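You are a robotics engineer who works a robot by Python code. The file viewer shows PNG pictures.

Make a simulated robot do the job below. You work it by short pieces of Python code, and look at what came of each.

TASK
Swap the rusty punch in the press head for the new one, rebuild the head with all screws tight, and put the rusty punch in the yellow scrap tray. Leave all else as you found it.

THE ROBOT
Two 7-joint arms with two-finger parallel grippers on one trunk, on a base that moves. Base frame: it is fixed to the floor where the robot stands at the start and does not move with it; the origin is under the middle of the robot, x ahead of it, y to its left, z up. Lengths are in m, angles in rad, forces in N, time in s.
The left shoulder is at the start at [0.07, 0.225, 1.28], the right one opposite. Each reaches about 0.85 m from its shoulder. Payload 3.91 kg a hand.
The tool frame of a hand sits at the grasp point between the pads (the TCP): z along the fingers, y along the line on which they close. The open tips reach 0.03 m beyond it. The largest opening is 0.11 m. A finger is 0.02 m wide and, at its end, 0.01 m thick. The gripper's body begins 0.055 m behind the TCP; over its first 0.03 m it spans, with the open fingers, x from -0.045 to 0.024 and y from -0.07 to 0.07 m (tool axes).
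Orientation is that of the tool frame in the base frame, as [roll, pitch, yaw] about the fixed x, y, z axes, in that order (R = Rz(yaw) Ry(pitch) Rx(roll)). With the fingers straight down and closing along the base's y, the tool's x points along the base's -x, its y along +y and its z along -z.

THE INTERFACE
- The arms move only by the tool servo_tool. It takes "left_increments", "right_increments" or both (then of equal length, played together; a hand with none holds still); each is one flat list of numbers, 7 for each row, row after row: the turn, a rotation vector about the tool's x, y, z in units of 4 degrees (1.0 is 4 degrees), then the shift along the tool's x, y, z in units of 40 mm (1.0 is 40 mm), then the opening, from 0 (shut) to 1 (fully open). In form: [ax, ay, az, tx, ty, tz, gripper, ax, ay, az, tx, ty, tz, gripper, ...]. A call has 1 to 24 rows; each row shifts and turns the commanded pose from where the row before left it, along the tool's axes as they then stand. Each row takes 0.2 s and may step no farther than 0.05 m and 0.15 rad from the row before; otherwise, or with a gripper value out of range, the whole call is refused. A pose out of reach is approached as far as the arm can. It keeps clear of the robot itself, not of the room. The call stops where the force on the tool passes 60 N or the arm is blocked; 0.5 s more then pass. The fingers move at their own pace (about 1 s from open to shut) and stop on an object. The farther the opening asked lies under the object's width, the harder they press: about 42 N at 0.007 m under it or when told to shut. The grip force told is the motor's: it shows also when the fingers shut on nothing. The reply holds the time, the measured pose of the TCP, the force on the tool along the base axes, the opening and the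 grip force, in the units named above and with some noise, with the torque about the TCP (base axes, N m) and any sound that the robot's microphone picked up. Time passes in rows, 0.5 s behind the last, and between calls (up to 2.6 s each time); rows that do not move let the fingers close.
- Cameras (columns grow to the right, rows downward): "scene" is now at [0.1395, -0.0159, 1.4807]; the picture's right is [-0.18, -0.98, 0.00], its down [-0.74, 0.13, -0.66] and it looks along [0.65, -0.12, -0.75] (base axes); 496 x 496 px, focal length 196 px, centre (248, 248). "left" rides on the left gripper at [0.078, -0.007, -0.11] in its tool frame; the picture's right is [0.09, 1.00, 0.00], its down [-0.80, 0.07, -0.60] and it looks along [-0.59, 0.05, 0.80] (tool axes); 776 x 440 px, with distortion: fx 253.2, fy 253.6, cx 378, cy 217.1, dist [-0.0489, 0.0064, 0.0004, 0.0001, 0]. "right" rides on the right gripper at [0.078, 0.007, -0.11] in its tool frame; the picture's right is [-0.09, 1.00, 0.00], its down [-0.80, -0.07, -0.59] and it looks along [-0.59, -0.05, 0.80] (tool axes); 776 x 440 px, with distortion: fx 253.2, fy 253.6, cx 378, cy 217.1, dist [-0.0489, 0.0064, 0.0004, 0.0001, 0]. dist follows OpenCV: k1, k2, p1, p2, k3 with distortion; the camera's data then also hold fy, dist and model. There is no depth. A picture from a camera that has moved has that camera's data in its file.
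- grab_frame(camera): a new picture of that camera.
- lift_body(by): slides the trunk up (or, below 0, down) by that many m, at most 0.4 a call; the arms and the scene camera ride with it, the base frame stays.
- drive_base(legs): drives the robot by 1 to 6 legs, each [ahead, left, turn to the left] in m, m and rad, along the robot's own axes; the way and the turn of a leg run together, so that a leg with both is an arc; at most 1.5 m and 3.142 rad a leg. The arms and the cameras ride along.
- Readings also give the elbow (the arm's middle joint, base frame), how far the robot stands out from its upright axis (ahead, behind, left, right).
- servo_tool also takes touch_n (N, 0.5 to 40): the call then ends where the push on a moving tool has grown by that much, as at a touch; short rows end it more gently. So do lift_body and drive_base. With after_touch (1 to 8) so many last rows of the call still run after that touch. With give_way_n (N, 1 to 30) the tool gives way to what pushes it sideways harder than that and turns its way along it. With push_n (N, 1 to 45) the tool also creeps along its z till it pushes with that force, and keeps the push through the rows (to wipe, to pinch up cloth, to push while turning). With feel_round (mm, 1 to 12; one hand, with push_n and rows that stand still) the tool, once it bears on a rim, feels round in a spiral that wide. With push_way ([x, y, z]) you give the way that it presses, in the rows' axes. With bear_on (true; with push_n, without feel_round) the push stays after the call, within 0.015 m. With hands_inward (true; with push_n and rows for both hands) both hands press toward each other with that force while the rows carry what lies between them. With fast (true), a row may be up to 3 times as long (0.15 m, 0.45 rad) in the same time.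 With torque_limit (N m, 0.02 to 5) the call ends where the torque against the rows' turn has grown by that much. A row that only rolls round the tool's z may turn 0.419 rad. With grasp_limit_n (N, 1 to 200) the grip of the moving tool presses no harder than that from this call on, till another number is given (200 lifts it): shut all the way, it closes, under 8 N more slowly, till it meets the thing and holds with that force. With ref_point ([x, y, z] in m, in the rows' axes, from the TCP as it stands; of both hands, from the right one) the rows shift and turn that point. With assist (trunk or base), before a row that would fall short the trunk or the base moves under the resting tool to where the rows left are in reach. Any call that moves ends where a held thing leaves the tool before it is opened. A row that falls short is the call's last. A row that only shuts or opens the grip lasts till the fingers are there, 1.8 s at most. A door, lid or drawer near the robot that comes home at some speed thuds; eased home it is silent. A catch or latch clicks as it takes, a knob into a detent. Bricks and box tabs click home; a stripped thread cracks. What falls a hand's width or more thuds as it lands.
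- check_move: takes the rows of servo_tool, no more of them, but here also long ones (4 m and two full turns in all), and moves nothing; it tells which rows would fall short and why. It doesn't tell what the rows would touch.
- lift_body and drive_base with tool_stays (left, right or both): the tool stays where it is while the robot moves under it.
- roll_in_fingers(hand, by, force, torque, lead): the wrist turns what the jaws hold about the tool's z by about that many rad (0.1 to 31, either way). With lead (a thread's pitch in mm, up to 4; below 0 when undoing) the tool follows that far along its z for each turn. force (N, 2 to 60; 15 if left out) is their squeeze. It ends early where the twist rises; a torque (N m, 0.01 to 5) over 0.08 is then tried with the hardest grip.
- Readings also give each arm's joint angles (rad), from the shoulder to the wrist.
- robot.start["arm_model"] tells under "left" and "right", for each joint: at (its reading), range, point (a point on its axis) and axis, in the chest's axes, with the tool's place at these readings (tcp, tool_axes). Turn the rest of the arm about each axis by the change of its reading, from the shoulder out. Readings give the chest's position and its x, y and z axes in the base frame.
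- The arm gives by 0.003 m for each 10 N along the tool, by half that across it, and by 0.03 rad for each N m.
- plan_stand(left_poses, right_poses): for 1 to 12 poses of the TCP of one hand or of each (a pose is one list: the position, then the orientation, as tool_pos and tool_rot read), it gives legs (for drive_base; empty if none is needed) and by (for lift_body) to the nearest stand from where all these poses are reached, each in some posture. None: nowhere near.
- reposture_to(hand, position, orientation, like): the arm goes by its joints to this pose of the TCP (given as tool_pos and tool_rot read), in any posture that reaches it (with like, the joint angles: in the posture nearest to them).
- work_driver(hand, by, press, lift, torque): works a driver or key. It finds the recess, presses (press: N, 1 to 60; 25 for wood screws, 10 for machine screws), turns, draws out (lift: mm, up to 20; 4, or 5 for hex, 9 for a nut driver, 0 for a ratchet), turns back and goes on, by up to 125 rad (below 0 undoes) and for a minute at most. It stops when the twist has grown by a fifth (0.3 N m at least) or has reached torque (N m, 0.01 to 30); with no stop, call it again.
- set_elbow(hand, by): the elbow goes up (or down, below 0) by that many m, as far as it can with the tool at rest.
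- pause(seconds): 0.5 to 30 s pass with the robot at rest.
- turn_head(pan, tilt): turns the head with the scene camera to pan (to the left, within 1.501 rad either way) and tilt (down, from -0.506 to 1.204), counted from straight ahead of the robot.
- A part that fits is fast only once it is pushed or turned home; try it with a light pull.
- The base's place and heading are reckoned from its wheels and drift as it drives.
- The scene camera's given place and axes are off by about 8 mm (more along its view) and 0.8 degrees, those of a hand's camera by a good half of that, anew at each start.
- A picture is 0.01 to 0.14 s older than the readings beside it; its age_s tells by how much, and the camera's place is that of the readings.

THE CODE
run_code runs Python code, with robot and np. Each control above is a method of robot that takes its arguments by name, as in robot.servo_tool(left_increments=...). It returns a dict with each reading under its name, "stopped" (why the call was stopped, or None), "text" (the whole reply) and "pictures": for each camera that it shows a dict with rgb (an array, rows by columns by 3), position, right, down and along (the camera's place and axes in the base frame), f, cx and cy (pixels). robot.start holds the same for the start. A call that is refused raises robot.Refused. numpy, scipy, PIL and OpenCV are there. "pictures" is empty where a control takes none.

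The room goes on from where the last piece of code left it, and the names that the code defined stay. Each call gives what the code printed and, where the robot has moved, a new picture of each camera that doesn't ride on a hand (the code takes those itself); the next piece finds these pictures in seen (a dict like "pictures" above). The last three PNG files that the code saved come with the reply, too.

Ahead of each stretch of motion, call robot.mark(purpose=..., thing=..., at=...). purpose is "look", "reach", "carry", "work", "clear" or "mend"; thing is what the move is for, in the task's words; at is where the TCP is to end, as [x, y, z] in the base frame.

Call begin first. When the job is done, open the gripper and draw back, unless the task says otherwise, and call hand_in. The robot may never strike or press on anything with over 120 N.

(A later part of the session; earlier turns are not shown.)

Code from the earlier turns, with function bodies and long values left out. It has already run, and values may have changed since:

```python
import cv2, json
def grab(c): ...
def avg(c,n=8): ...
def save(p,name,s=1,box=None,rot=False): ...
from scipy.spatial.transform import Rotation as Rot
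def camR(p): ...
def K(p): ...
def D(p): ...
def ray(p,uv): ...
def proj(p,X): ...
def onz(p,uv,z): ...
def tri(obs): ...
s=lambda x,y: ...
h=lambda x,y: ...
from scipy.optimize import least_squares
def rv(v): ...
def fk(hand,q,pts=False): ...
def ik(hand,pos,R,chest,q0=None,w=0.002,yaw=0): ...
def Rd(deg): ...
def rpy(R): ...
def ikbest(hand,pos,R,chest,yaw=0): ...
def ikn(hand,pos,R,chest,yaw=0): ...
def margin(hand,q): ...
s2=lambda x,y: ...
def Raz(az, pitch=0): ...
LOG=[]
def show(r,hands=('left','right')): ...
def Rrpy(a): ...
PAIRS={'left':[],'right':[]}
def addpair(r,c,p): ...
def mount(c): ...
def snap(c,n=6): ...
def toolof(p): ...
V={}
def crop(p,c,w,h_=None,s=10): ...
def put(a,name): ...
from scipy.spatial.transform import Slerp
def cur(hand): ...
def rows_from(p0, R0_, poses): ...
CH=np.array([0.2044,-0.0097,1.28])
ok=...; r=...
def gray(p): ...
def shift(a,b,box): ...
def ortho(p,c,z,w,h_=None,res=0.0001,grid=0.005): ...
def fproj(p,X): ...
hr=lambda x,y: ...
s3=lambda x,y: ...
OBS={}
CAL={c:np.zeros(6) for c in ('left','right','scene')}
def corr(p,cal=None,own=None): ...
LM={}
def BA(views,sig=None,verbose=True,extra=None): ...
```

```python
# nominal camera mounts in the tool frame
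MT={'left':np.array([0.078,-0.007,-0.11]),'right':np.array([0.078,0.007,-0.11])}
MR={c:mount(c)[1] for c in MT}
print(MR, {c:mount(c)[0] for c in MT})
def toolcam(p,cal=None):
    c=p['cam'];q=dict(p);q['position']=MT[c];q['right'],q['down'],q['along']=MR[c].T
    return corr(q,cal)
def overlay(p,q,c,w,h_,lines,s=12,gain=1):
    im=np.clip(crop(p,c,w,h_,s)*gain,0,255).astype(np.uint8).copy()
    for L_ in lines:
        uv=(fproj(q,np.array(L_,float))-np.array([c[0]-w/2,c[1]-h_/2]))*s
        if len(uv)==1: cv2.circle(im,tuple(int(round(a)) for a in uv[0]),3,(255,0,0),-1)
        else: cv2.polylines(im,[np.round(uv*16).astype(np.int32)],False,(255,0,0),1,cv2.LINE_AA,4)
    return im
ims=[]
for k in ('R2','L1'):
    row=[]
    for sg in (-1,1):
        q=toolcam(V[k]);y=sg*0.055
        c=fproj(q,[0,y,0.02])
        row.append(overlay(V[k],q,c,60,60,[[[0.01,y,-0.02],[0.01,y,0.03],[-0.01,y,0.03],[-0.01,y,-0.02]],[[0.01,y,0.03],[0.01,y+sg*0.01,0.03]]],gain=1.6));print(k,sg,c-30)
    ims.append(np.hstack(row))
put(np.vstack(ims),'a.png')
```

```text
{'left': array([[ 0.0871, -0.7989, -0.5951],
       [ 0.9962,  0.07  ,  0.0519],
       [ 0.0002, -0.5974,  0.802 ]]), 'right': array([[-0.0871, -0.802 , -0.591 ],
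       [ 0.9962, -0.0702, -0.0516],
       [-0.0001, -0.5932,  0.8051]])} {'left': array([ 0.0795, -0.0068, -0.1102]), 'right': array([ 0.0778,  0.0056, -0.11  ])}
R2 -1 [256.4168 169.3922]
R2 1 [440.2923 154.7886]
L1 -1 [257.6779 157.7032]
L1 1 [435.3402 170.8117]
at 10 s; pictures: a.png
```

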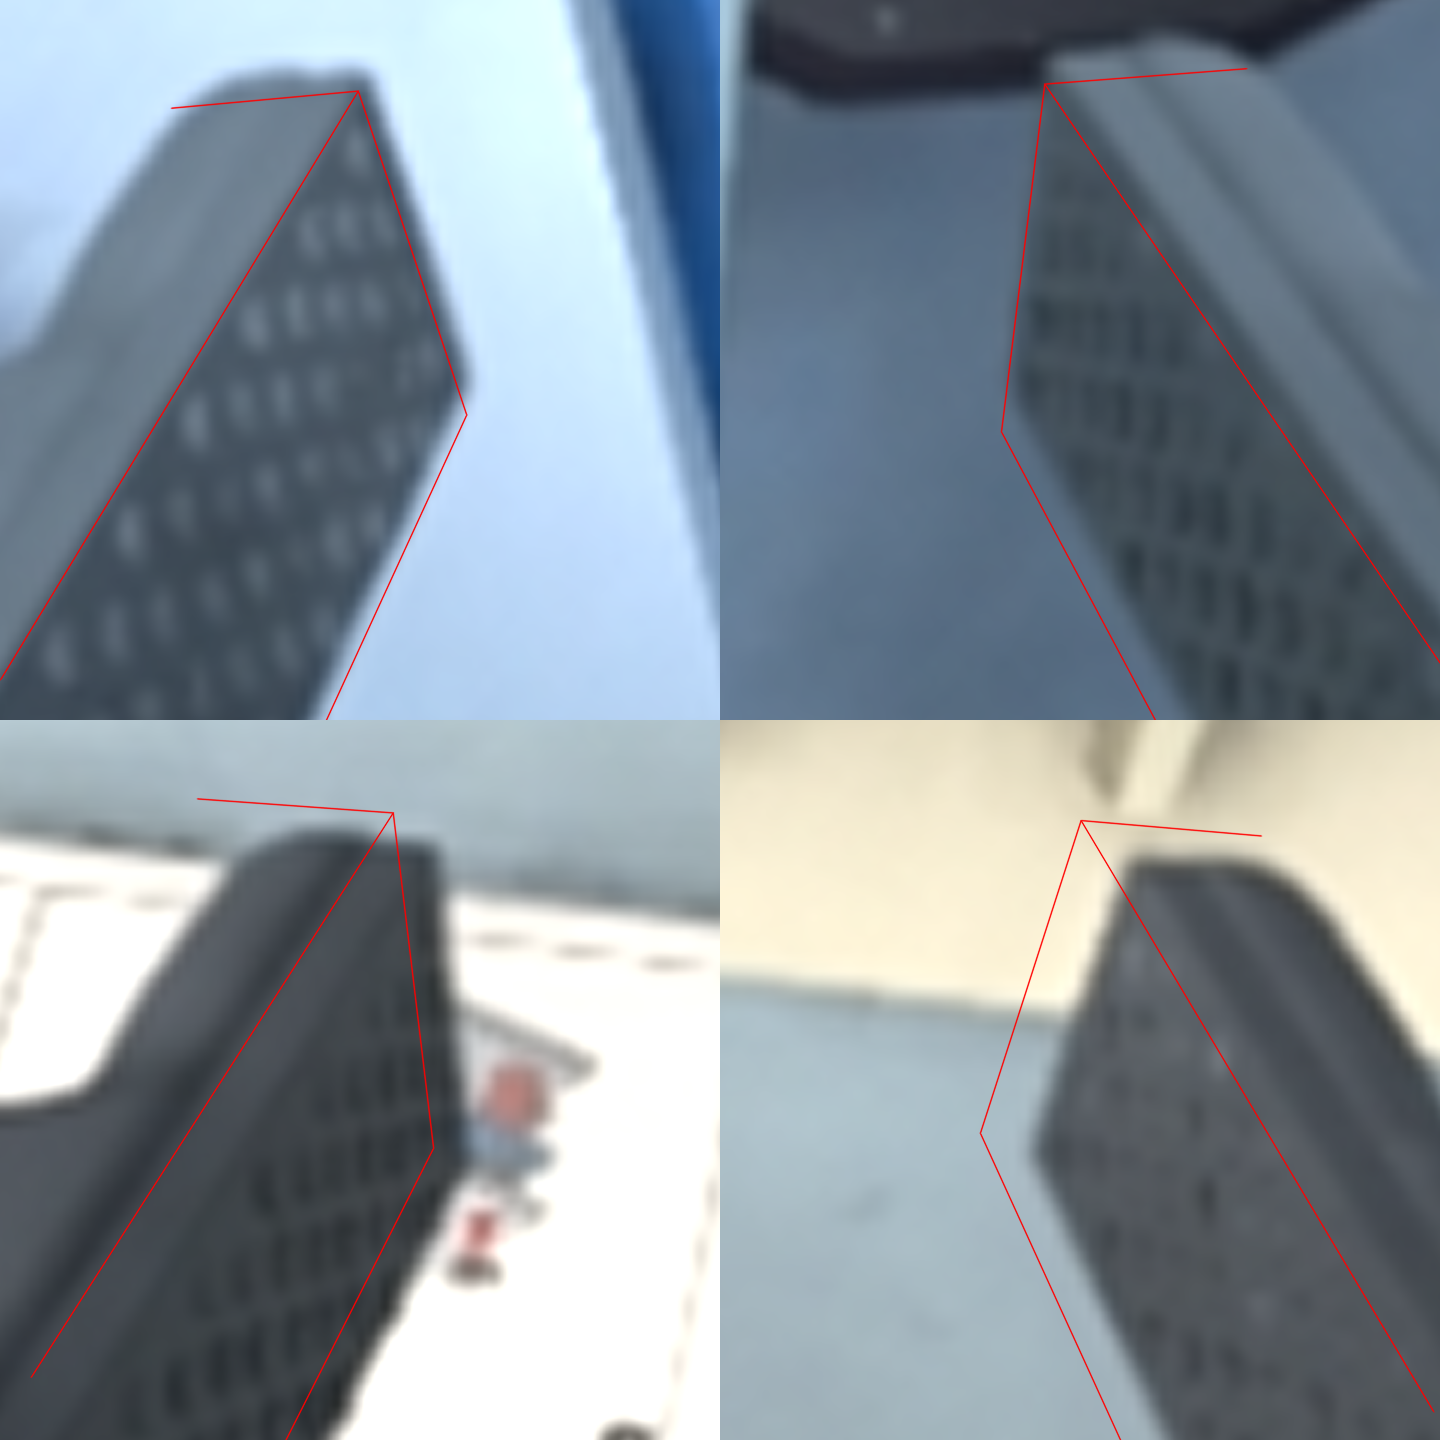

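```python
FC={'right':{(1,-1):(256.42+372/12,169.39+72/12),(-1,-1):(256.42+473/12,169.39+385/12),(1,1):(440.29+326/12,154.79+55/12),(-1,1):(440.29+292/12,154.79+400/12)},
    'left':{(1,-1):(257.68+438/12,157.70+125/12),(-1,-1):(257.68+470/12,157.70+448/12),(1,1):(435.34+406/12,170.81+136/12),(-1,1):(435.34+310/12,170.81+438/12)}}
GS={'left':[hr(*v) for v in [(474,310),(601,316),(935,335),(1076,344)]],'right':[hr(*v) for v in [(479,361),(630,350),(985,327),(1119,320)]]}
put(np.vstack([np.hstack([overlay(V[k],V[k],g,24,24,[],s=14,gain=2.5) for g in GS[c]]) for k,c in (('L1','left'),('R1','right'))]),'a.png')
def toolpose(p):
    # mean of the tool reading and of the pose that the camera's data imply
    c=p['cam'];r=p['r']
    R1=camR(p)@MR[c].T; t1=np.array(p['position'])-R1@MT[c]
    R2=Rrpy(r[c+'_tool_rot']);t2=np.array(r[c+'_tool_pos'])
    return (t1+t2)/2,Rot.from_matrix([R1,R2]).mean().as_matrix(),t1-t2
def corr(p,cal=None,own=None):
    c=p['cam'];cal=CAL[c] if cal is None else cal
    if 'nom' not in p:
        if c=='scene': p['nom']=(np.array(p['position']),camR(p))
        else:
            t,R,_=toolpose(p); p['nom']=(t+R@MT[c],R@MR[c]); p['tool']=(t,R)
    pos,R=p['nom']; q=dict(p); pos=pos+R@cal[:3]; Rn=R@rv(cal[3:])
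    if own is not None: pos=pos+own[:3]; Rn=rv(own[3:])@Rn
    q['position']=pos;q['right'],q['down'],q['along']=Rn.T
    return q
def toolcam(p,cal=None):
    c=p['cam'];cal=CAL[c] if cal is None else cal
    q={k:p[k] for k in ('f','fy','cx','cy','dist','rgb','cam')}
    q['position']=MT[c]+MR[c]@cal[:3];q['right'],q['down'],q['along']=(MR[c]@rv(cal[3:])).T
    return q
def camR(p): return np.array([p['right'],p['down'],p['along']],float).T if 'nom' in p or 'age_s' not in p else Rot.from_matrix(np.array([p['right'],p['down'],p['along']],float).T).as_matrix()
GP=np.array([0.0097,0.030,0.024,0.05,0.028,-0.065])
def BA(views,sig=None,verbose=True):
    global GP
    names=sorted({k for v in views for k in OBS[v] if sum(k in OBS[w] for w in views)>=2})
    X0=np.array([LM[k] if k in LM else tri([(corr(V[v]),OBS[v][k]) for v in views if k in OBS[v]])[0] for k in names])
    nv=len(views);cams=['left','right','scene'];n0=27+6*nv
    idx={v:[i for i,k in enumerate(names) if k in OBS[v]] for v in views}
    uv={v:np.array([OBS[v][names[i]] for i in idx[v]]).reshape(-1,2) for v in views}
    def f(x,ret=False):
        cal=x[:18].reshape(3,6);b=x[18:21];g=x[21:27];own=x[27:n0].reshape(nv,6);X=x[n0:].reshape(-1,3)
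        res=[];rr={}
        for j,v in enumerate(views):
            q=corr(V[v],cal[cams.index(V[v]['cam'])],own[j]); Xv=X[idx[v]]
            if v in('L0','R0','S0'): Xv=Xv@rv([0,0,b[2]]).T+np.array([b[0],b[1],0])
            e=fproj(q,Xv)-uv[v]; rr[v]=e; res.append(e.ravel()/(sig or {}).get(v,0.4))
        for i,(c,v) in enumerate((('left','L1'),('right','R1'))):
            q=toolcam(V[v],cal[i])
            e=fproj(q,[[a*g[0],b_*0.055,g[1]] for a,b_ in FC[c]])-np.array(list(FC[c].values()));rr['f'+c]=e;res.append(e.ravel()/0.3)
            e=fproj(q,[[g[2],y,g[5]] for y in (g[3],g[4],-g[4],-g[3])])-np.array(GS[c]);rr['g'+c]=e;res.append(e.ravel()/0.4)
        if ret: return rr
        res+=[(cal/np.array([[.003]*3+[.006]*3]*2+[[.006]*3+[.01]*3])).ravel(),(own/np.array([.0005]*3+[.0012]*3)).ravel(),b/np.array([.004,.004,.01]),(g[:2]-[0.01,0.03])/0.0005]
        return np.concatenate(res)
    x0=np.r_[np.concatenate([CAL[c] for c in cams]),np.zeros(3),GP,np.zeros(6*nv),X0.ravel()]
    r=least_squares(f,x0,loss='soft_l1',f_scale=1.5,x_scale=1e-3)
    x=r.x; sd=np.sqrt(np.diag(np.linalg.pinv(r.jac.T@r.jac)));GP=x[21:27]
    for i,c in enumerate(cams): CAL[c]=x[6*i:6*i+6]; print(c,np.round(CAL[c]*1e3,1),'sd',np.round(sd[6*i:6*i+6]*1e3,1))
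    print('base',x[18:21],'grip',GP)
    for i,k in enumerate(names): LM[k]=x[n0+3*i:n0+3+3*i]
    rr=f(x,True)
    print({k:np.round(e,1).tolist() for k,e in rr.items() if k not in views})
    for j,v in enumerate(views):
        V[v]['own']=x[27+6*j:33+6*j]
        if verbose: print(v,'rms',np.round(np.sqrt((rr[v]**2).mean()),2),'own',np.round(V[v]['own']*1e3,1),[(names[idx[v][i]],np.round(e,1)) for i,e in enumerate(rr[v]) if np.abs(e).max()>0.9])
    if verbose:
        for i,k in enumerate(names): print(k,LM[k],np.round(sd[n0+3*i:n0+3+3*i]*1e3,1))
del OBS['R2']['cNR'],OBS['S1']['rFL']
BA(list(OBS))
```

```text
left [-2.5 -0.8 -3.5  9.5  1.4  0.5] sd [0.3 0.5 0.5 2.4 1.6 1. ]
right [ 0.1  1.5  1.1 -3.5  0.1  4.6] sd [0.2 0.4 0.5 1.9 1.3 1. ]
scene [-0.7  1.7 15.6  7.4  1.7  3.3] sd [1.7 2.4 1.4 3.7 2.3 1.8]
base [ 0.0012 -0.0014  0.0019] grip [ 0.0097  0.03    0.0225  0.0458  0.0251 -0.0622]
{'fleft': [[-0.1, -0.1], [0.3, -0.0], [0.1, -0.2], [-0.2, -0.2]], 'gleft': [[-0.2, 0.1], [0.0, 0.1], [0.2, 0.2], [-0.1, -0.1]], 'fright': [[-0.3, 0.0], [0.0, 0.1], [0.3, 0.7], [-0.3, 0.1]], 'gright': [[-0.1, 0.0], [0.2, -0.0], [0.1, -0.2], [-0.2, -0.1]]}
L1 rms 0.12 own [ 0.1 -0.   0.1  0.1 -0.5 -0.2] []
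R1 rms 0.31 own [-0.   0.4 -0.3  0.3  0.4  0.9] [('rFL', array([ 1.1, -0.1]))]
R2 rms 0.22 own [-0.3 -0.3 -0.5 -1.1  0.2 -0.2] []
S1 rms 0.27 own [ 0.2 -0.  -0.1 -0.1 -0.4  0. ] []
L0 rms 0.25 own [ 0.3 -0.1  0.4 -0.1 -0.8 -0. ] []
R0 rms 0.23 own [-0.2  0.1  0.3  0.1 -0.1  0.6] []
S0 rms 0.26 own [-0.2  0.   0.1  0.1  0.3 -0.1] []
cFR [ 0.7078 -0.1513  0.9485] [3.1 1.  3.7]
cNL [0.5931 0.0135 0.9527] [0.6 0.6 1.1]
cNR [ 0.5863 -0.1469  0.9518] [0.6 0.6 1.1]
cup [0.7669 0.1259 0.8805] [1.2 0.9 1.7]
h1 [ 0.5106 -0.2744  0.8655] [0.7 0.8 1.7]
h2 [ 0.5081 -0.3413  0.8649] [0.7 1.  1.8]
h3 [ 0.5057 -0.4057  0.8687] [0.8 2.6 5. ]
h4 [ 0.5029 -0.4738  0.8665] [0.8 2.  2.6]
lFL [0.8092 0.3871 0.856 ] [2.  2.6 2.6]
lFR [0.7993 0.1036 0.8534] [1.4 0.9 1.9]
lNL [0.506  0.399  0.8552] [1.2 2.6 2.6]
lNR [0.4945 0.1148 0.8535] [0.9 1.  1.8]
mark [ 0.4793 -0.0624  0.8712] [0.6 0.7 1.4]
p31 [ 0.6517 -0.2812  0.8585] [0.9 1.  1.8]
p32 [ 0.6489 -0.3478  0.8576] [1.  1.3 1.9]
p41 [ 0.7157 -0.2826  0.8596] [1.1 1.1 1.8]
p42 [ 0.7133 -0.3491  0.8582] [1.2 1.3 2. ]
pin [0.5268 0.1356 0.9201] [0.7 1.  1.4]
rFL [ 0.7432 -0.2489  0.8558] [1.2 0.9 1.6]
rFR [ 0.7343 -0.5174  0.8533] [2.1 2.9 2.9]
rNL [ 0.4801 -0.2408  0.8548] [0.6 0.7 1.6]
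rNR [ 0.4698 -0.5064  0.8533] [0.8 1.9 2.5]
sFL [ 0.6937 -0.0103  0.9638] [0.7 0.6 1.1]
sFR [ 0.689  -0.1311  0.9634] [0.7 0.5 1. ]
sNL [ 0.6095 -0.0069  0.9633] [0.6 0.5 1. ]
sNR [ 0.6045 -0.1272  0.9634] [0.5 0.5 1. ]
tabL [0.6523 0.0283 0.8562] [1.  0.8 2.1]
tabR [ 0.6456 -0.166   0.8519] [1.3 0.7 2.7]
at 10 s; pictures: a.png
```

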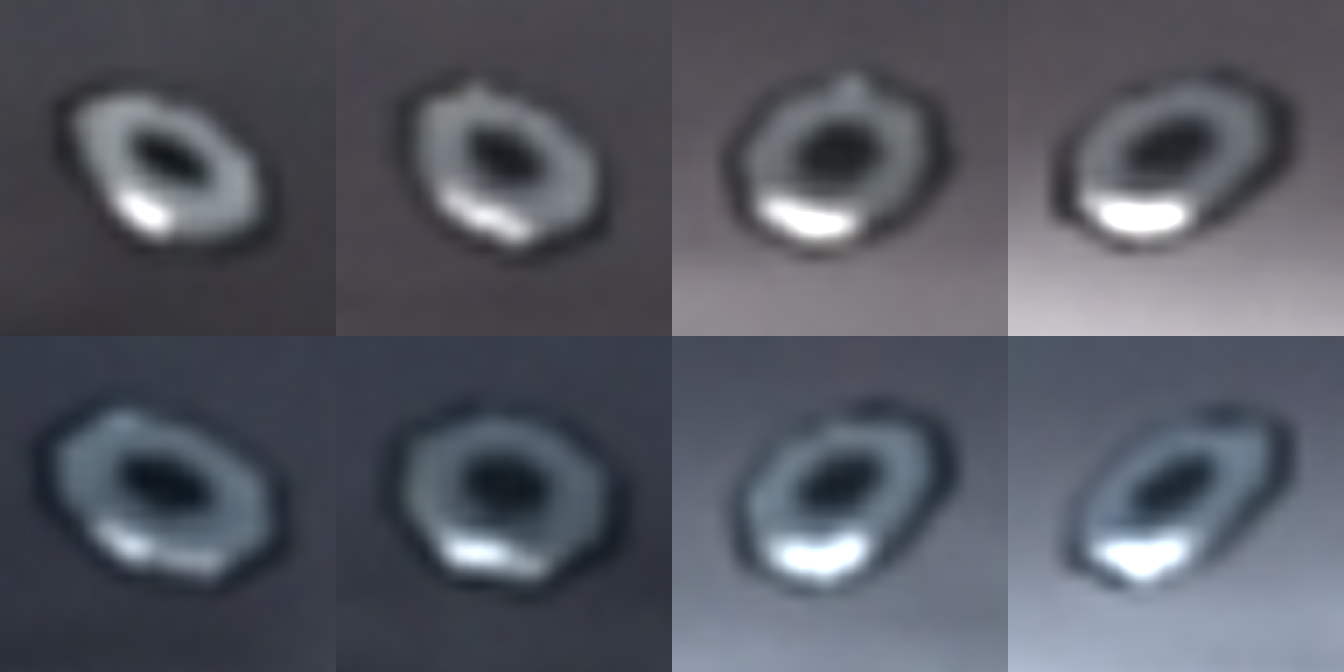

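```python
def cv(k): 
    p=V[k] if isinstance(k,str) else k
    return corr(p,None,p.get('own'))
put(ortho(cv('R2'),(0.5,-0.065),0.868,0.14,0.07),'a.png')
CMD={'right':(np.array([0.52,-0.12,1.05]),Raz(-90)),'left':(V['L2']['tool'] if 'tool' in V['L2'] else toolpose(V['L2'])[:2])}
GR={'left':1.0,'right':1.0}
def dense(p0,R0_,g0,wps,rnd=0.03,n=60):
    # wps: (pos,R or None,opening in m or None); corners are rounded
    Ps=[np.array(p0,float)];Rs=[R0_];Gs=[g0]
    for w in wps:
        Ps.append(np.array(w[0],float));Rs.append(w[1] if len(w)>1 and w[1] is not None else Rs[-1]);Gs.append(w[2]/0.11 if len(w)>2 and w[2] is not None else Gs[-1])
    m=len(Ps)-1;u=np.linspace(0,m,m*n+1)
    P=np.array([np.interp(u,range(m+1),[p[i] for p in Ps]) for i in range(3)]).T
    for k in range(1,m):
        a=np.linalg.norm(Ps[k]-Ps[k-1]);b=np.linalg.norm(Ps[k+1]-Ps[k])
        if min(a,b)<1e-4: continue
        rr=rnd[k-1] if hasattr(rnd,'__len__') else rnd
        fa=min(0.5,rr/a);fb=min(0.5,rr/b)
        if rr<=0: continue
        A=Ps[k]+(Ps[k-1]-Ps[k])*fa;B=Ps[k]+(Ps[k+1]-Ps[k])*fb
        sel=(u>k-fa)&(u<k+fb);t=np.where(u[sel]<k,0.5*(u[sel]-(k-fa))/fa,0.5+0.5*(u[sel]-k)/fb)[:,None]
        P[sel]=(1-t)**2*A+2*t*(1-t)*Ps[k]+t*t*B
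    sl=Slerp(range(m+1),Rot.from_matrix(Rs))
    return u,P,sl,np.interp(u,range(m+1),Gs)
def plan(hand,wps,v=0.04,w=0.135,rnd=0.03,N=None,start=None):
    p0,R0_=start or CMD[hand]
    u,P,sl,G=dense(p0,R0_,GR[hand],wps,rnd)
    Ru=sl(u);dth=(Ru[:-1].inv()*Ru[1:]).magnitude();dp=np.linalg.norm(np.diff(P,axis=0),axis=1)
    sv=np.r_[0,np.cumsum(np.maximum(np.maximum(dp/v,dth/w),1e-6))]
    T=sv[-1]; N=N or max(2,int(np.ceil(T+min(2.0,1+T*0.4))))
    k=np.arange(N);wt=np.minimum(1,np.minimum((k+1)/2.2,(N-k)/3.0));ss=np.cumsum(wt)/wt.sum()*T
    uu=np.clip(np.interp(ss,sv,u),0,u[-1])
    return [(np.array([np.interp(x,u,P[:,i]) for i in range(3)]),sl(x).as_matrix(),float(np.interp(x,u,G))) for x in uu]
def err(hand,r=None):
    r=r or LOG[-1];p,R=CMD[hand]
    return (np.array(r[hand+'_tool_pos'])-p),Rot.from_matrix(Rrpy(r[hand+'_tool_rot'])@R.T).as_rotvec()
def run(seqs,verbose=True,**kw):
    n=len(next(iter(seqs.values())));nc=int(np.ceil(n/24));cuts=[round(i*n/nc) for i in range(nc+1)]
    for a,b in zip(cuts[:-1],cuts[1:]):
        args={hd+'_increments':rows_from(*CMD[hd],sq[a:b]) for hd,sq in seqs.items()}
        r=robot.servo_tool(**args,**kw)
        if verbose: show(r,list(seqs))
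        else: LOG.append(r)
        for hd,sq in seqs.items():
            CMD[hd]=(sq[b-1][0],sq[b-1][1]);GR[hd]=sq[b-1][2]
            e=err(hd)
            if verbose: print('   err mm/mrad',np.round(e[0]*1e3,1),np.round(e[1]*1e3,1))
            if r['stopped']: CMD[hd]=cur(hd)
        if r['stopped']: break
    return r
def chk(seqs,start=None):
    n=len(next(iter(seqs.values())));ii=sorted(set(np.round(np.linspace(0,n-1,min(n,24))).astype(int)))
    t=robot.check_move(**{hd+'_increments':rows_from(*CMD[hd],[sq[i] for i in ii]) for hd,sq in seqs.items()})['text'];print(n,'rows:',t);return t=='every row is in reach'
def go(hand,wps,v=0.04,w=0.135,rnd=0.03,N=None,**kw):
    sq={hand:plan(hand,wps,v,w,rnd,N)}
    if not chk(sq): raise RuntimeError('short')
    return run(sq,**kw)
def grip(hand,op,n=1,**kw):
    return run({hand:[(CMD[hand][0],CMD[hand][1],op/0.11)]*n},**kw)
def look(hand,name,n=6):
    p=snap(hand,n);V[name]=p;q=corr(p);addpair(p['r'],hand,p);return q
Rk=Raz(-92)
chk({'right':plan('right',[((0.48,-0.047,0.96),Rk,0.03),((0.48,-0.047,0.89),)])})
```

```text
7 rows: every row is in reach
at 10 s; pictures: scene, a.png
```

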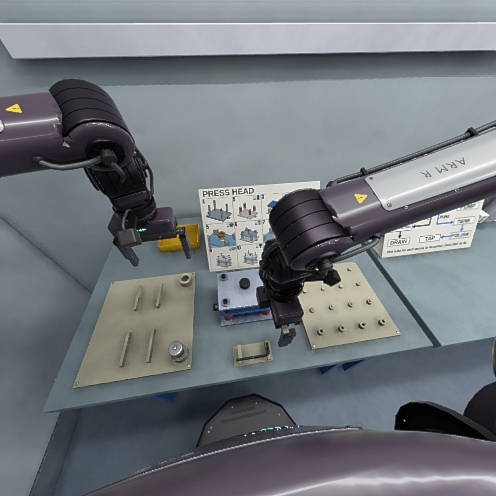

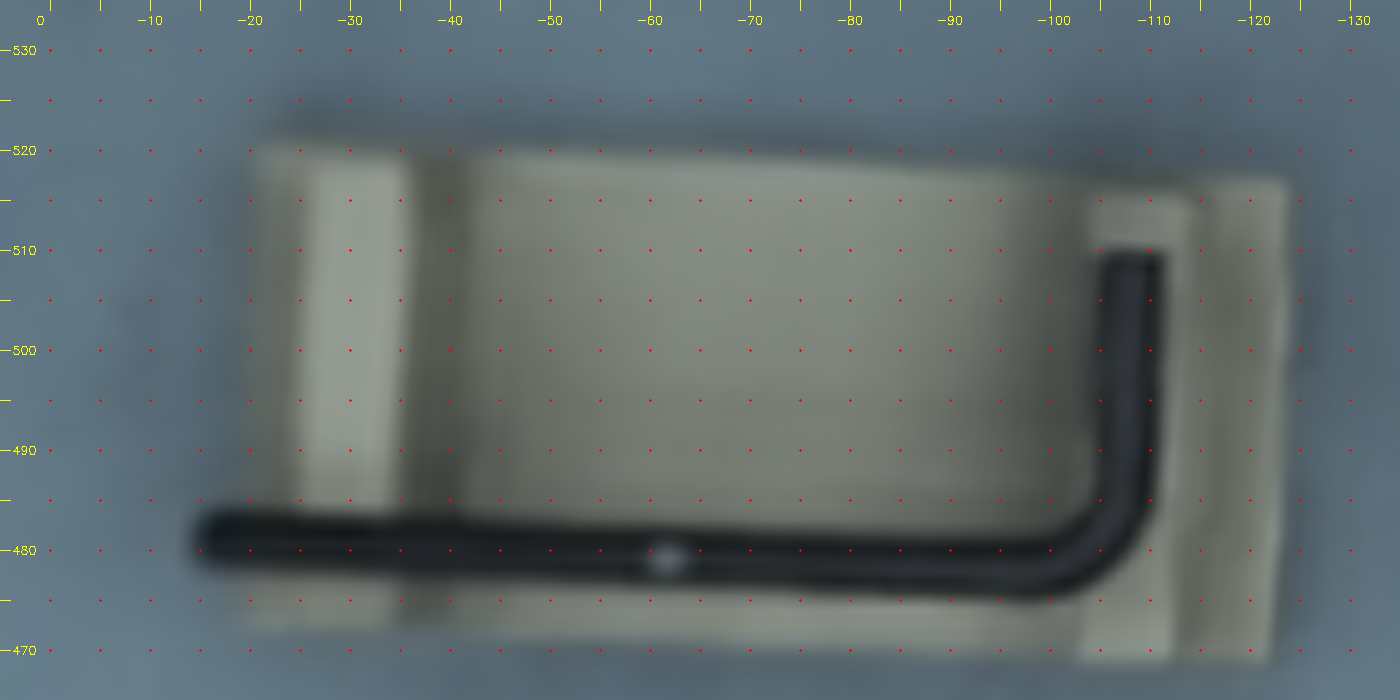

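```python
Rk=Raz(-92.3);KG=np.array([0.4797,-0.048,0.890])
robot.mark(purpose='reach',thing='hex key',at=KG.tolist())
r=go('right',[(KG+[0,0,0.06],Rk,0.03),(KG,)],v=0.03)
q=look('right','R3')
save(V['R3'],'r.png',2,rot=True)
put(ortho(q,(0.5,-0.065),0.868,0.14,0.07),'a.png')
```

```text
9 rows: every row is in reach
t 12.6 stopped: None | right joints allow a turn about the tool's z of: [1.222, -4.014]
  right p [0.4793, -0.048, 0.8904] rpy [3.141, -0.001, -1.606] F [-1.1, -0.5, -0.8] T [0.0, 0.0, 0.01] op 0.0306 g 0.0 q [ 1.69  0.19 -2.17  2.14 -1.02 -0.2   1.9 ]
   err mm/mrad [-0.4  0.   0.4] [-1.   0.6  4.9]
at 13 s; pictures: scene, r.png, a.png
```

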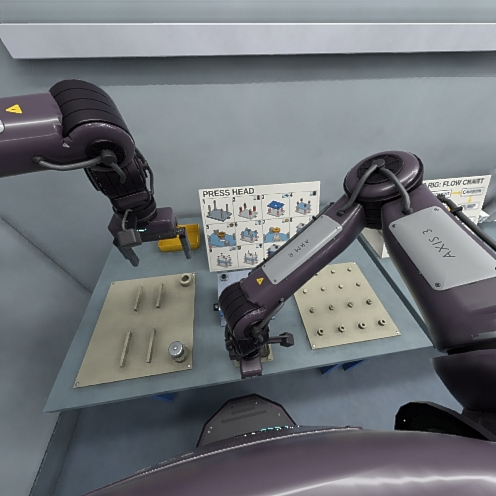

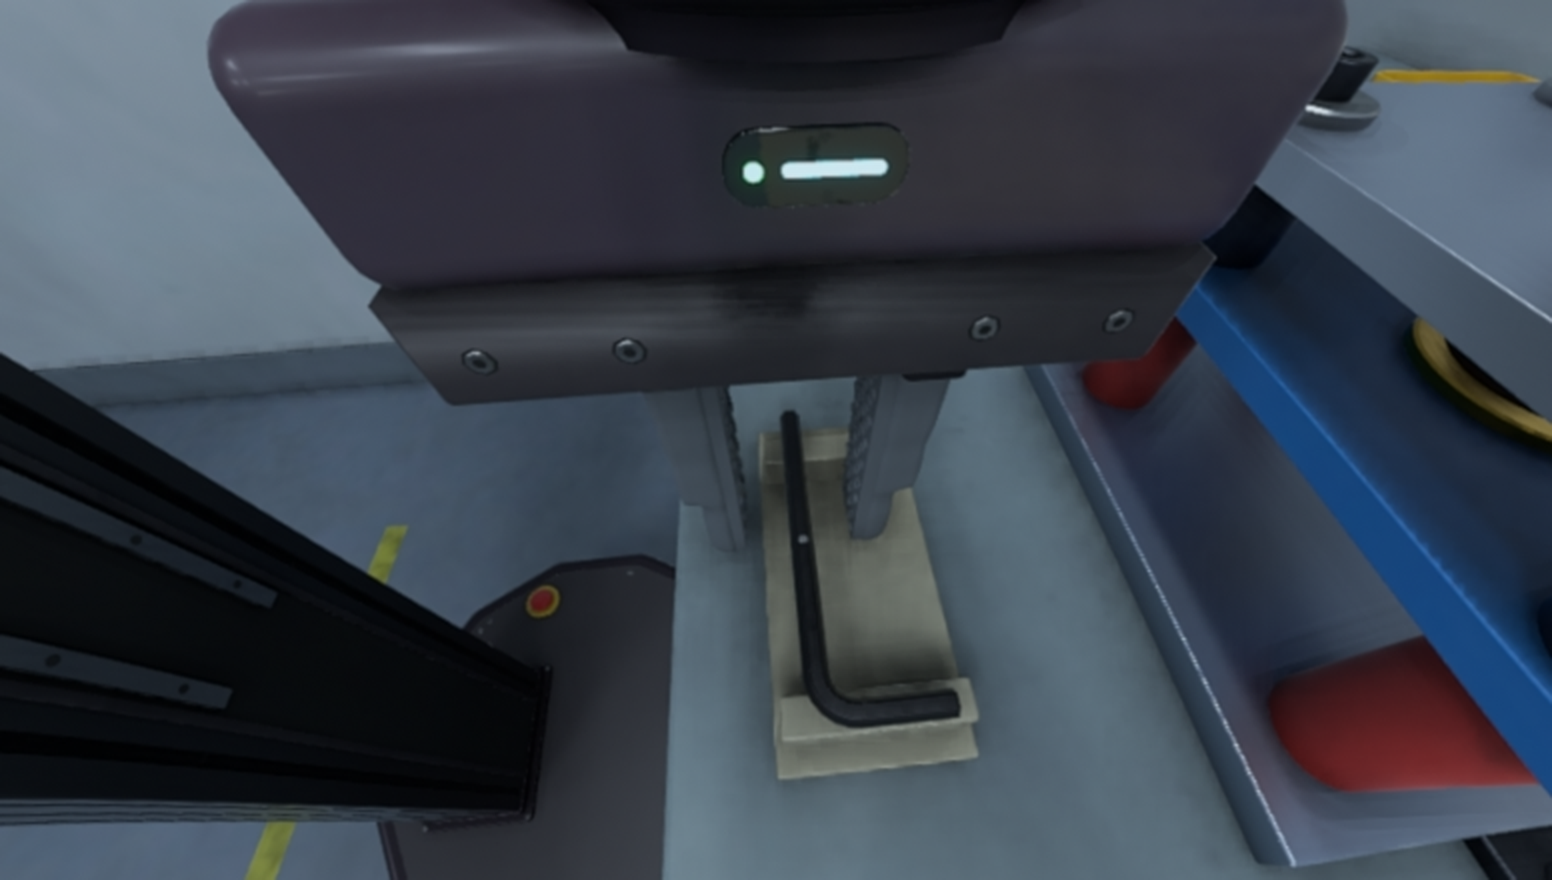

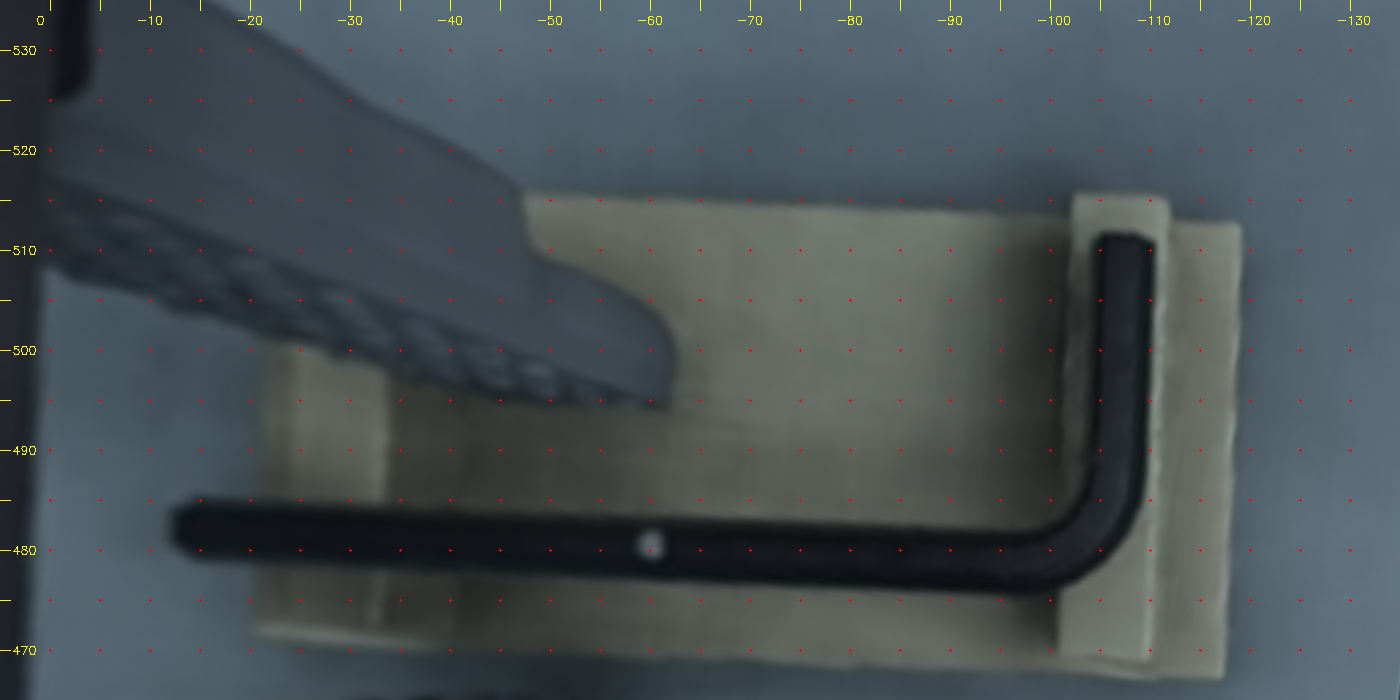

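```python
r=grip('right',0.0)
q=look('right','R4')
put(np.vstack([ortho(q,(0.5,-0.065),0.868,0.14,0.07)]),'a.png')
save(V['R4'],'r.png',6,(280,50,460,260),rot=True)
```

```text
t 13.6 stopped: None | right joints allow a turn about the tool's z of: [1.222, -4.014]
  right p [0.4792, -0.0485, 0.8899] rpy [3.141, -0.001, -1.615] F [-0.2, -0.1, 0.0] T [0.0, -0.01, 0.0] op 0.0056 g 41.8 q [ 1.69  0.19 -2.17  2.14 -1.02 -0.2   1.9 ]
   err mm/mrad [-0.5 -0.5 -0.1] [-1.   0.6 -4.1]
at 14 s; pictures: scene, a.png, r.png
```

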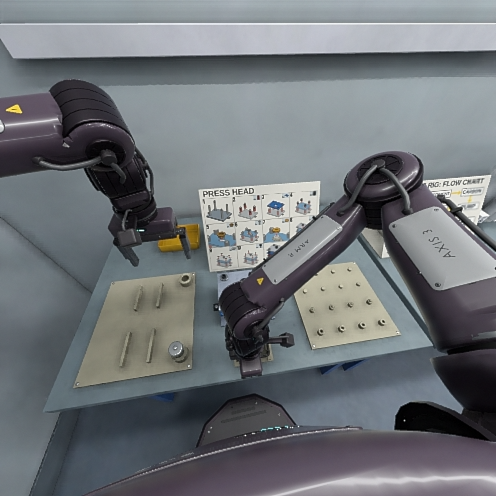

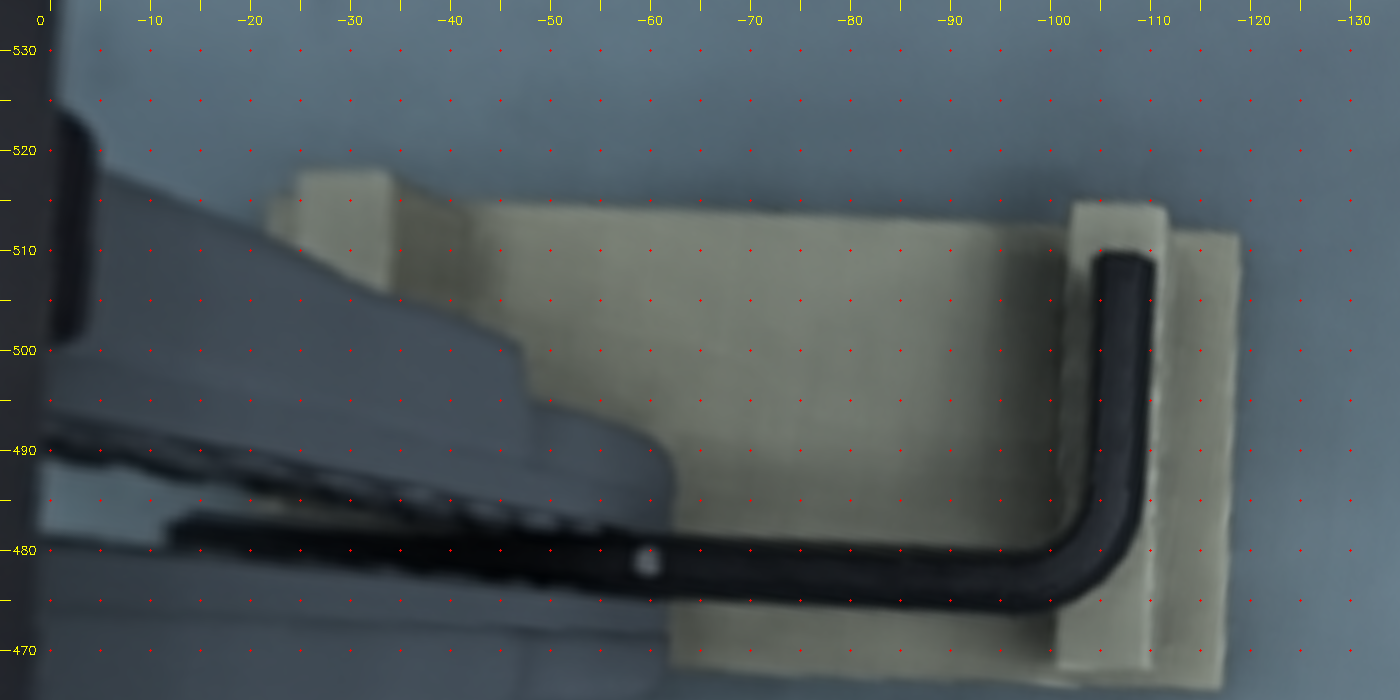

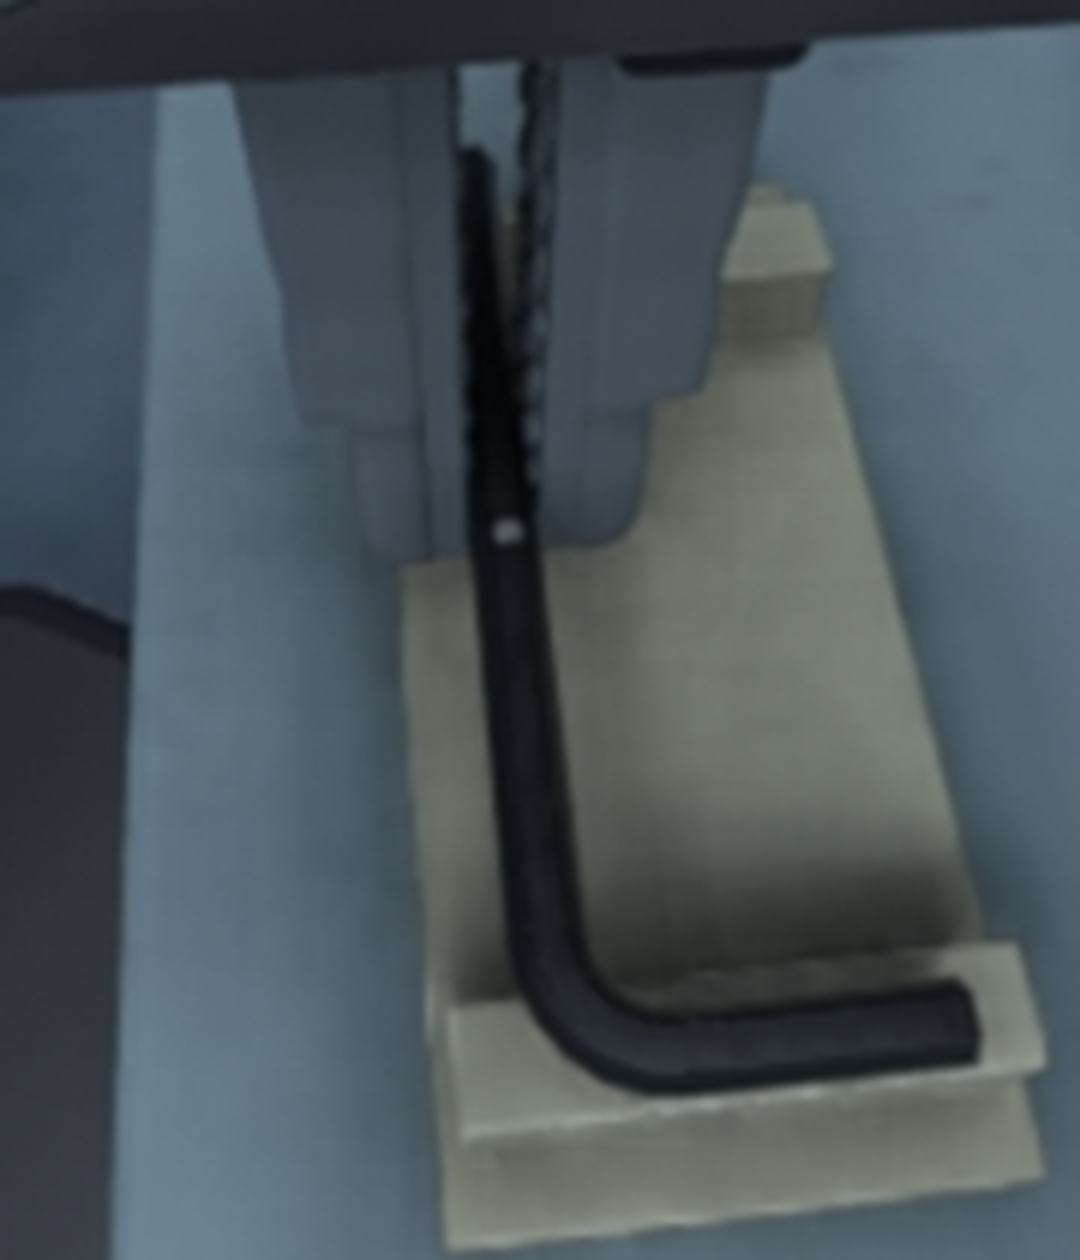

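```python
for K_,z in (((0.60,-0.01),1.05),((0.56,0.0),1.03),((0.58,0.02),1.03),((0.54,0.02),1.0)):
  for phi in (45,60,75):
    d=np.array([np.cos(np.radians(phi)),np.sin(np.radians(phi)),0]);Kp=np.array([*K_,z])
    qr,e,er=ikn('right',Kp-0.022*d,Raz(phi,90),CH);qr2,e2,er2=ikn('right',Kp-0.07*d,Raz(phi,90),CH)
    ql,e3,er3=ikn('left',Kp+[0,0,0.12],Raz(phi-90),CH)
    print(K_,z,phi,np.round(qr,2),round(margin('right',qr),2),round(margin('right',qr2),2),round(e+er+e2+er2,3),'L',round(margin('left',ql),2),round(e3+er3,3),np.round(fk('right',qr,True)[3]+CH,2))
```

```text
(0.6, -0.01) 1.05 45 [ 0.45  1.04 -1.52  2.31  0.65 -0.12 -2.58] 0.2 0.11 0.0 L 0.37 0.0 [ 0.35 -0.48  1.13]
(0.6, -0.01) 1.05 60 [ 0.52  1.14 -1.4   2.25  0.33  0.12 -2.37] 0.26 0.2 0.0 L 0.37 0.0 [ 0.34 -0.5   1.16]
(0.6, -0.01) 1.05 75 [ 0.65  1.14 -1.35  2.13  0.09  0.4  -2.26] 0.39 0.36 0.0 L 0.37 0.0 [ 0.36 -0.5   1.17]
(0.56, 0.0) 1.03 45 [ 0.33  1.   -1.57  2.32  0.73 -0.05 -2.73] 0.19 0.0 0.0 L 0.38 0.0 [ 0.33 -0.48  1.11]
(0.56, 0.0) 1.03 60 [ 0.44  1.13 -1.47  2.28  0.41  0.13 -2.5 ] 0.23 0.17 0.0 L 0.38 0.0 [ 0.33 -0.5   1.15]
(0.56, 0.0) 1.03 75 [ 0.56  1.15 -1.4   2.18  0.14  0.37 -2.37] 0.33 0.3 0.0 L 0.38 0.0 [ 0.35 -0.5   1.16]
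(0.58, 0.02) 1.03 45 [ 0.43  0.91 -1.61  2.26  0.73 -0.12 -2.69] 0.25 0.0 0.0 L 0.36 0.0 [ 0.35 -0.46  1.1 ]
(0.58, 0.02) 1.03 60 [ 0.53  1.04 -1.51  2.22  0.4   0.08 -2.47] 0.29 0.22 0.0 L 0.36 0.0 [ 0.36 -0.48  1.14]
(0.58, 0.02) 1.03 75 [ 0.64  1.06 -1.44  2.12  0.13  0.33 -2.33] 0.39 0.35 0.0 L 0.36 0.0 [ 0.37 -0.49  1.15]
(0.54, 0.02) 1.0 45 [-0.81  0.09 -0.25  2.25 -0.54  0.05  2.97] 0.03 0.03 0.0 L 0.36 0.0 [ 0.07 -0.26  1.06]
(0.54, 0.02) 1.0 60 [ 0.42  1.03 -1.57  2.21  0.48  0.14 -2.59] 0.3 0.24 0.0 L 0.36 0.0 [ 0.34 -0.48  1.12]
(0.54, 0.02) 1.0 75 [ 0.55  1.07 -1.5   2.13  0.19  0.35 -2.45] 0.38 0.34 0.0 L 0.36 0.0 [ 0.36 -0.49  1.14]
at 14 s; pictures: none, as the robot has not moved
```

```python
PHI=70;dH=np.array([np.cos(np.radians(PHI)),np.sin(np.radians(PHI)),0]);KH=np.array([0.58,0.01,1.04])
RH=Raz(PHI,90);PH=KH-0.022*dH
RL=Raz(PHI-90);PL=KH+[0,0,0.0615]-0.004*RL[:,0]
wr=[(KG+[0,0,0.035],Rk),(KG+[0.01,-0.01,0.10],Raz(-45,8)),(np.array([0.53,-0.05,1.03]),Raz(20,45)),(PH,RH)]
wl=[((0.655,0.14,1.15),Raz(110),0.08),((0.63,0.13,1.16),Raz(40),0.05),(PL+[0,0,0.05],RL,0.03)]
a=plan('right',wr,w=0.14);b=plan('left',wl,w=0.14);print(len(a),len(b))
N=max(len(a),len(b));sq={'right':plan('right',wr,N=N),'left':plan('left',wl,N=N)}
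chk(sq)
def track(hand,sq):
    q=np.array(LOG[-1][hand+'_joint angles'])
    for i,(p,R,g) in enumerate(sq):
        q,e,er=ik(hand,p,R,CH,q)
        if i%3==0 or i==len(sq)-1: print(i,np.round(q,2),round(e+er,3),np.round(fk(hand,q,True)[3]+CH,2))
track('right',sq['right'])
```

```text
27 27
27 rows: right hand would fall short: row 13, 14, 15, 16, 17, 18, 19, 20, 21, 22, 23, 24 (row 13: the arm would meet the robot's body; short by 0.012 m and 0.279 rad; another posture of the arm reaches the last pose; with assist the robot looks for a place from which the rows are in reach)
0 [ 1.68  0.24 -2.08  2.16 -1.1  -0.17  1.89] 0.0 [ 0.56 -0.29  1.3 ]
3 [ 1.87  0.18 -2.08  2.23 -1.09 -0.03  1.69] 0.0 [ 0.56 -0.27  1.36]
6 [ 2.01  0.14 -2.06  2.27 -1.09  0.06  1.36] 0.0 [ 0.54 -0.26  1.4 ]
9 [ 2.12  0.05 -2.05  2.35 -1.12 -0.06  1.17] 0.0 [ 0.53 -0.23  1.43]
12 [ 2.18 -0.03 -2.05  2.45 -1.16 -0.29  1.02] 0.0 [ 0.52 -0.21  1.45]
15 [ 2.03  0.02 -2.04  2.51 -1.36 -0.63  0.78] 0.0 [ 0.54 -0.22  1.41]
18 [ 1.58  0.38 -1.93  2.51 -1.47 -1.21  0.17] 0.062 [ 0.56 -0.33  1.28]
21 [ 2.01 -0.33 -2.57  2.46 -1.47 -1.67  1.09] 0.055 [ 0.53 -0.13  1.39]
24 [ 1.86 -0.18 -2.57  2.34 -1.47 -2.01  0.86] 0.24 [ 0.56 -0.17  1.35]
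26 [ 1.9  -0.23 -2.57  2.32 -1.47 -2.01  0.88] 0.319 [ 0.55 -0.15  1.36]
at 14 s; pictures: scene
```

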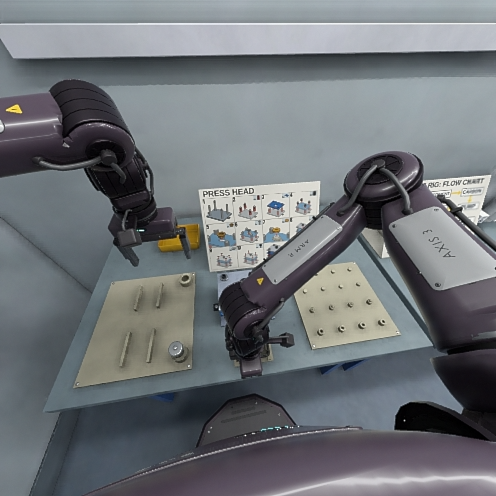

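```python
def ho(phi,pit,KH):
    RH=Raz(phi,pit);PH=np.array(KH)-0.022*RH[:,2]
    z=-RH[:,0];x=RH[:,1];RL=np.array([x,np.cross(z,x),z]).T
    PL=np.array(KH)+0.0615*RH[:,0]-0.004*x
    return PH,RH,PL,RL
for phi,pit,KH in [(85,90,(0.59,0.02,1.05)),(85,60,(0.58,0.0,1.04)),(85,45,(0.57,-0.01,1.03)),(70,45,(0.58,-0.01,1.03)),(90,55,(0.55,-0.01,1.02))]:
    PH,RH,PL,RL=ho(phi,pit,KH)
    wr=[(KG+[0,0,0.035],Rk),(KG+[0.03,-0.01,0.11],Raz(-20,3)),(np.array([0.55,-0.04,1.03]),Raz(phi-30,15)),(PH,RH)]
    wl=[((0.655,0.15,1.15),Raz(110),0.08),((0.62,0.16,1.15),rv([-np.radians(90-pit)/2,0,0])@Raz(45),0.05),(PL-0.05*RL[:,2],RL,0.03)]
    N=max(len(plan('right',wr,w=0.14)),len(plan('left',wl,w=0.14)));sq={'right':plan('right',wr,N=N),'left':plan('left',wl,N=N)}
    print(phi,pit,KH);chk(sq)
    q=np.array(LOG[-1]['right_joint angles'])
    for p,R,g in sq['right']: q,e,er=ik('right',p,R,CH,q)
    print(np.round(q,2),round(e+er,3),np.round(ikn('left',PL,RL,CH)[0],2))
```

```text
85 90 (0.59, 0.02, 1.05)
32 rows: every row is in reach
[ 0.78  1.04 -1.42  2.04 -0.03  0.5  -2.24] 0.0 [ 2.29  0.3  -2.01  2.01 -1.09  0.54  0.03]
85 60 (0.58, 0.0, 1.04)
29 rows: every row is in reach
[ 0.92  1.07 -1.2   2.22 -0.65  0.13 -2.08] 0.0 [ 1.82  0.86 -1.71  2.18 -1.    0.32 -0.21]
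85 45 (0.57, -0.01, 1.03)
27 rows: every row is in reach
[ 1.24  1.   -1.39  2.26 -0.85  0.02 -1.87] 0.0 [ 1.4   1.05 -1.44  2.22 -0.9   0.29 -0.42]
70 45 (0.58, -0.01, 1.03)
28 rows: every row is in reach
[ 1.13  1.   -1.3   2.35 -0.85 -0.24 -1.67] 0.0 [ 1.59  0.91 -1.63  2.   -0.93  0.54 -0.66]
90 55 (0.55, -0.01, 1.02)
29 rows: every row is in reach
[ 0.96  1.09 -1.25  2.26 -0.72  0.13 -2.12] 0.0 [ 1.59  0.96 -1.57  2.33 -0.97  0.14 -0.15]
at 14 s; pictures: scene
```

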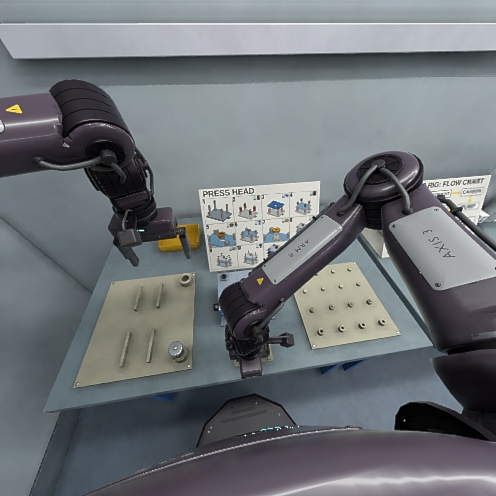

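```python
phi,pit,KH=85,60,np.array([0.57,0.0,1.04])
PH,RH,PL,RL=ho(phi,pit,KH)
WR=[(KG+[0,0,0.035],Rk),(KG+[0.03,-0.01,0.11],Raz(-20,3)),(np.array([0.55,-0.04,1.03]),Raz(phi-30,15)),(PH,RH)]
wl=[((0.655,0.15,1.15),Raz(110),0.08),((0.62,0.16,1.15),rv([-np.radians(90-pit)/2,0,0])@Raz(45),0.05),(PL-0.05*RL[:,2],RL,0.03)]
N=max(len(plan('right',WR,w=0.14)),len(plan('left',wl,w=0.14)));sq={'right':plan('right',WR,N=N),'left':plan('left',wl,N=N)}
if chk({'right':sq['right']+[(PH,RH,0)],'left':sq['left']+[(PL,RL,0.27)]}):
    robot.mark(purpose='carry',thing='hex key',at=PH.tolist())
    r=run(sq)
    look('right','R5');look('left','L5')
    save(V['R5'],'r.png',2,rot=True);save(V['L5'],'l.png',2,rot=True)
```

```text
30 rows: every row is in reach
t 16.9 stopped: None | left joints allow a turn about the tool's z of: [4.363, -1.745] / right joints allow a turn about the tool's z of: [2.793, -3.491]
  right p [0.5213, -0.0513, 1.0076] rpy [-3.113, -0.108, 0.034] F [0.9, 0.2, 0.2] T [-0.02, 0.0, 0.0] op 0.0056 g 42.4 q [ 2.14  0.27 -2.1   2.31 -0.96  0.07  0.34]
  left p [0.642, 0.1538, 1.1494] rpy [3.104, 0.081, 1.549] F [-0.2, -0.5, -0.1] T [-0.02, -0.01, 0.0] op 0.0702 g 0.0 q [ 2.49  0.66 -2.25  2.01 -1.13  0.59  1.25]
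   err mm/mrad [-0.7  0.8 -0.8] [-1.2  3.7 -1.2]
   err mm/mrad [-1.2  0.8 -0.4] [ 2.3 -1.9  3.4]
t 20.9 stopped: None | left joints allow a turn about the tool's z of: [2.967, -3.142] / right joints allow a turn about the tool's z of: [4.887, -1.047]
  right p [0.568, -0.0186, 1.0501] rpy [3.138, -1.045, 1.484] F [0.6, -0.3, 0.2] T [0.0, -0.01, 0.0] op 0.0056 g 41.8 q [ 1.74  1.05 -2.17  2.28 -0.19  0.16 -1.93]
  left p [0.5694, 0.0557, 1.1348] rpy [2.617, 0.0, -0.083] F [0.0, 0.3, 0.2] T [0.0, 0.0, -0.04] op 0.03 g 0.1 q [ 2.32  0.89 -2.11  2.27 -0.77  0.5  -0.1 ]
   err mm/mrad [-0.3  0.4 -0.9] [-2.3 -1.6 -2.6]
   err mm/mrad [-1.5 -0.2 -1.8] [-1.   0.1  4.3]
at 21 s; pictures: scene, r.png, l.png
```

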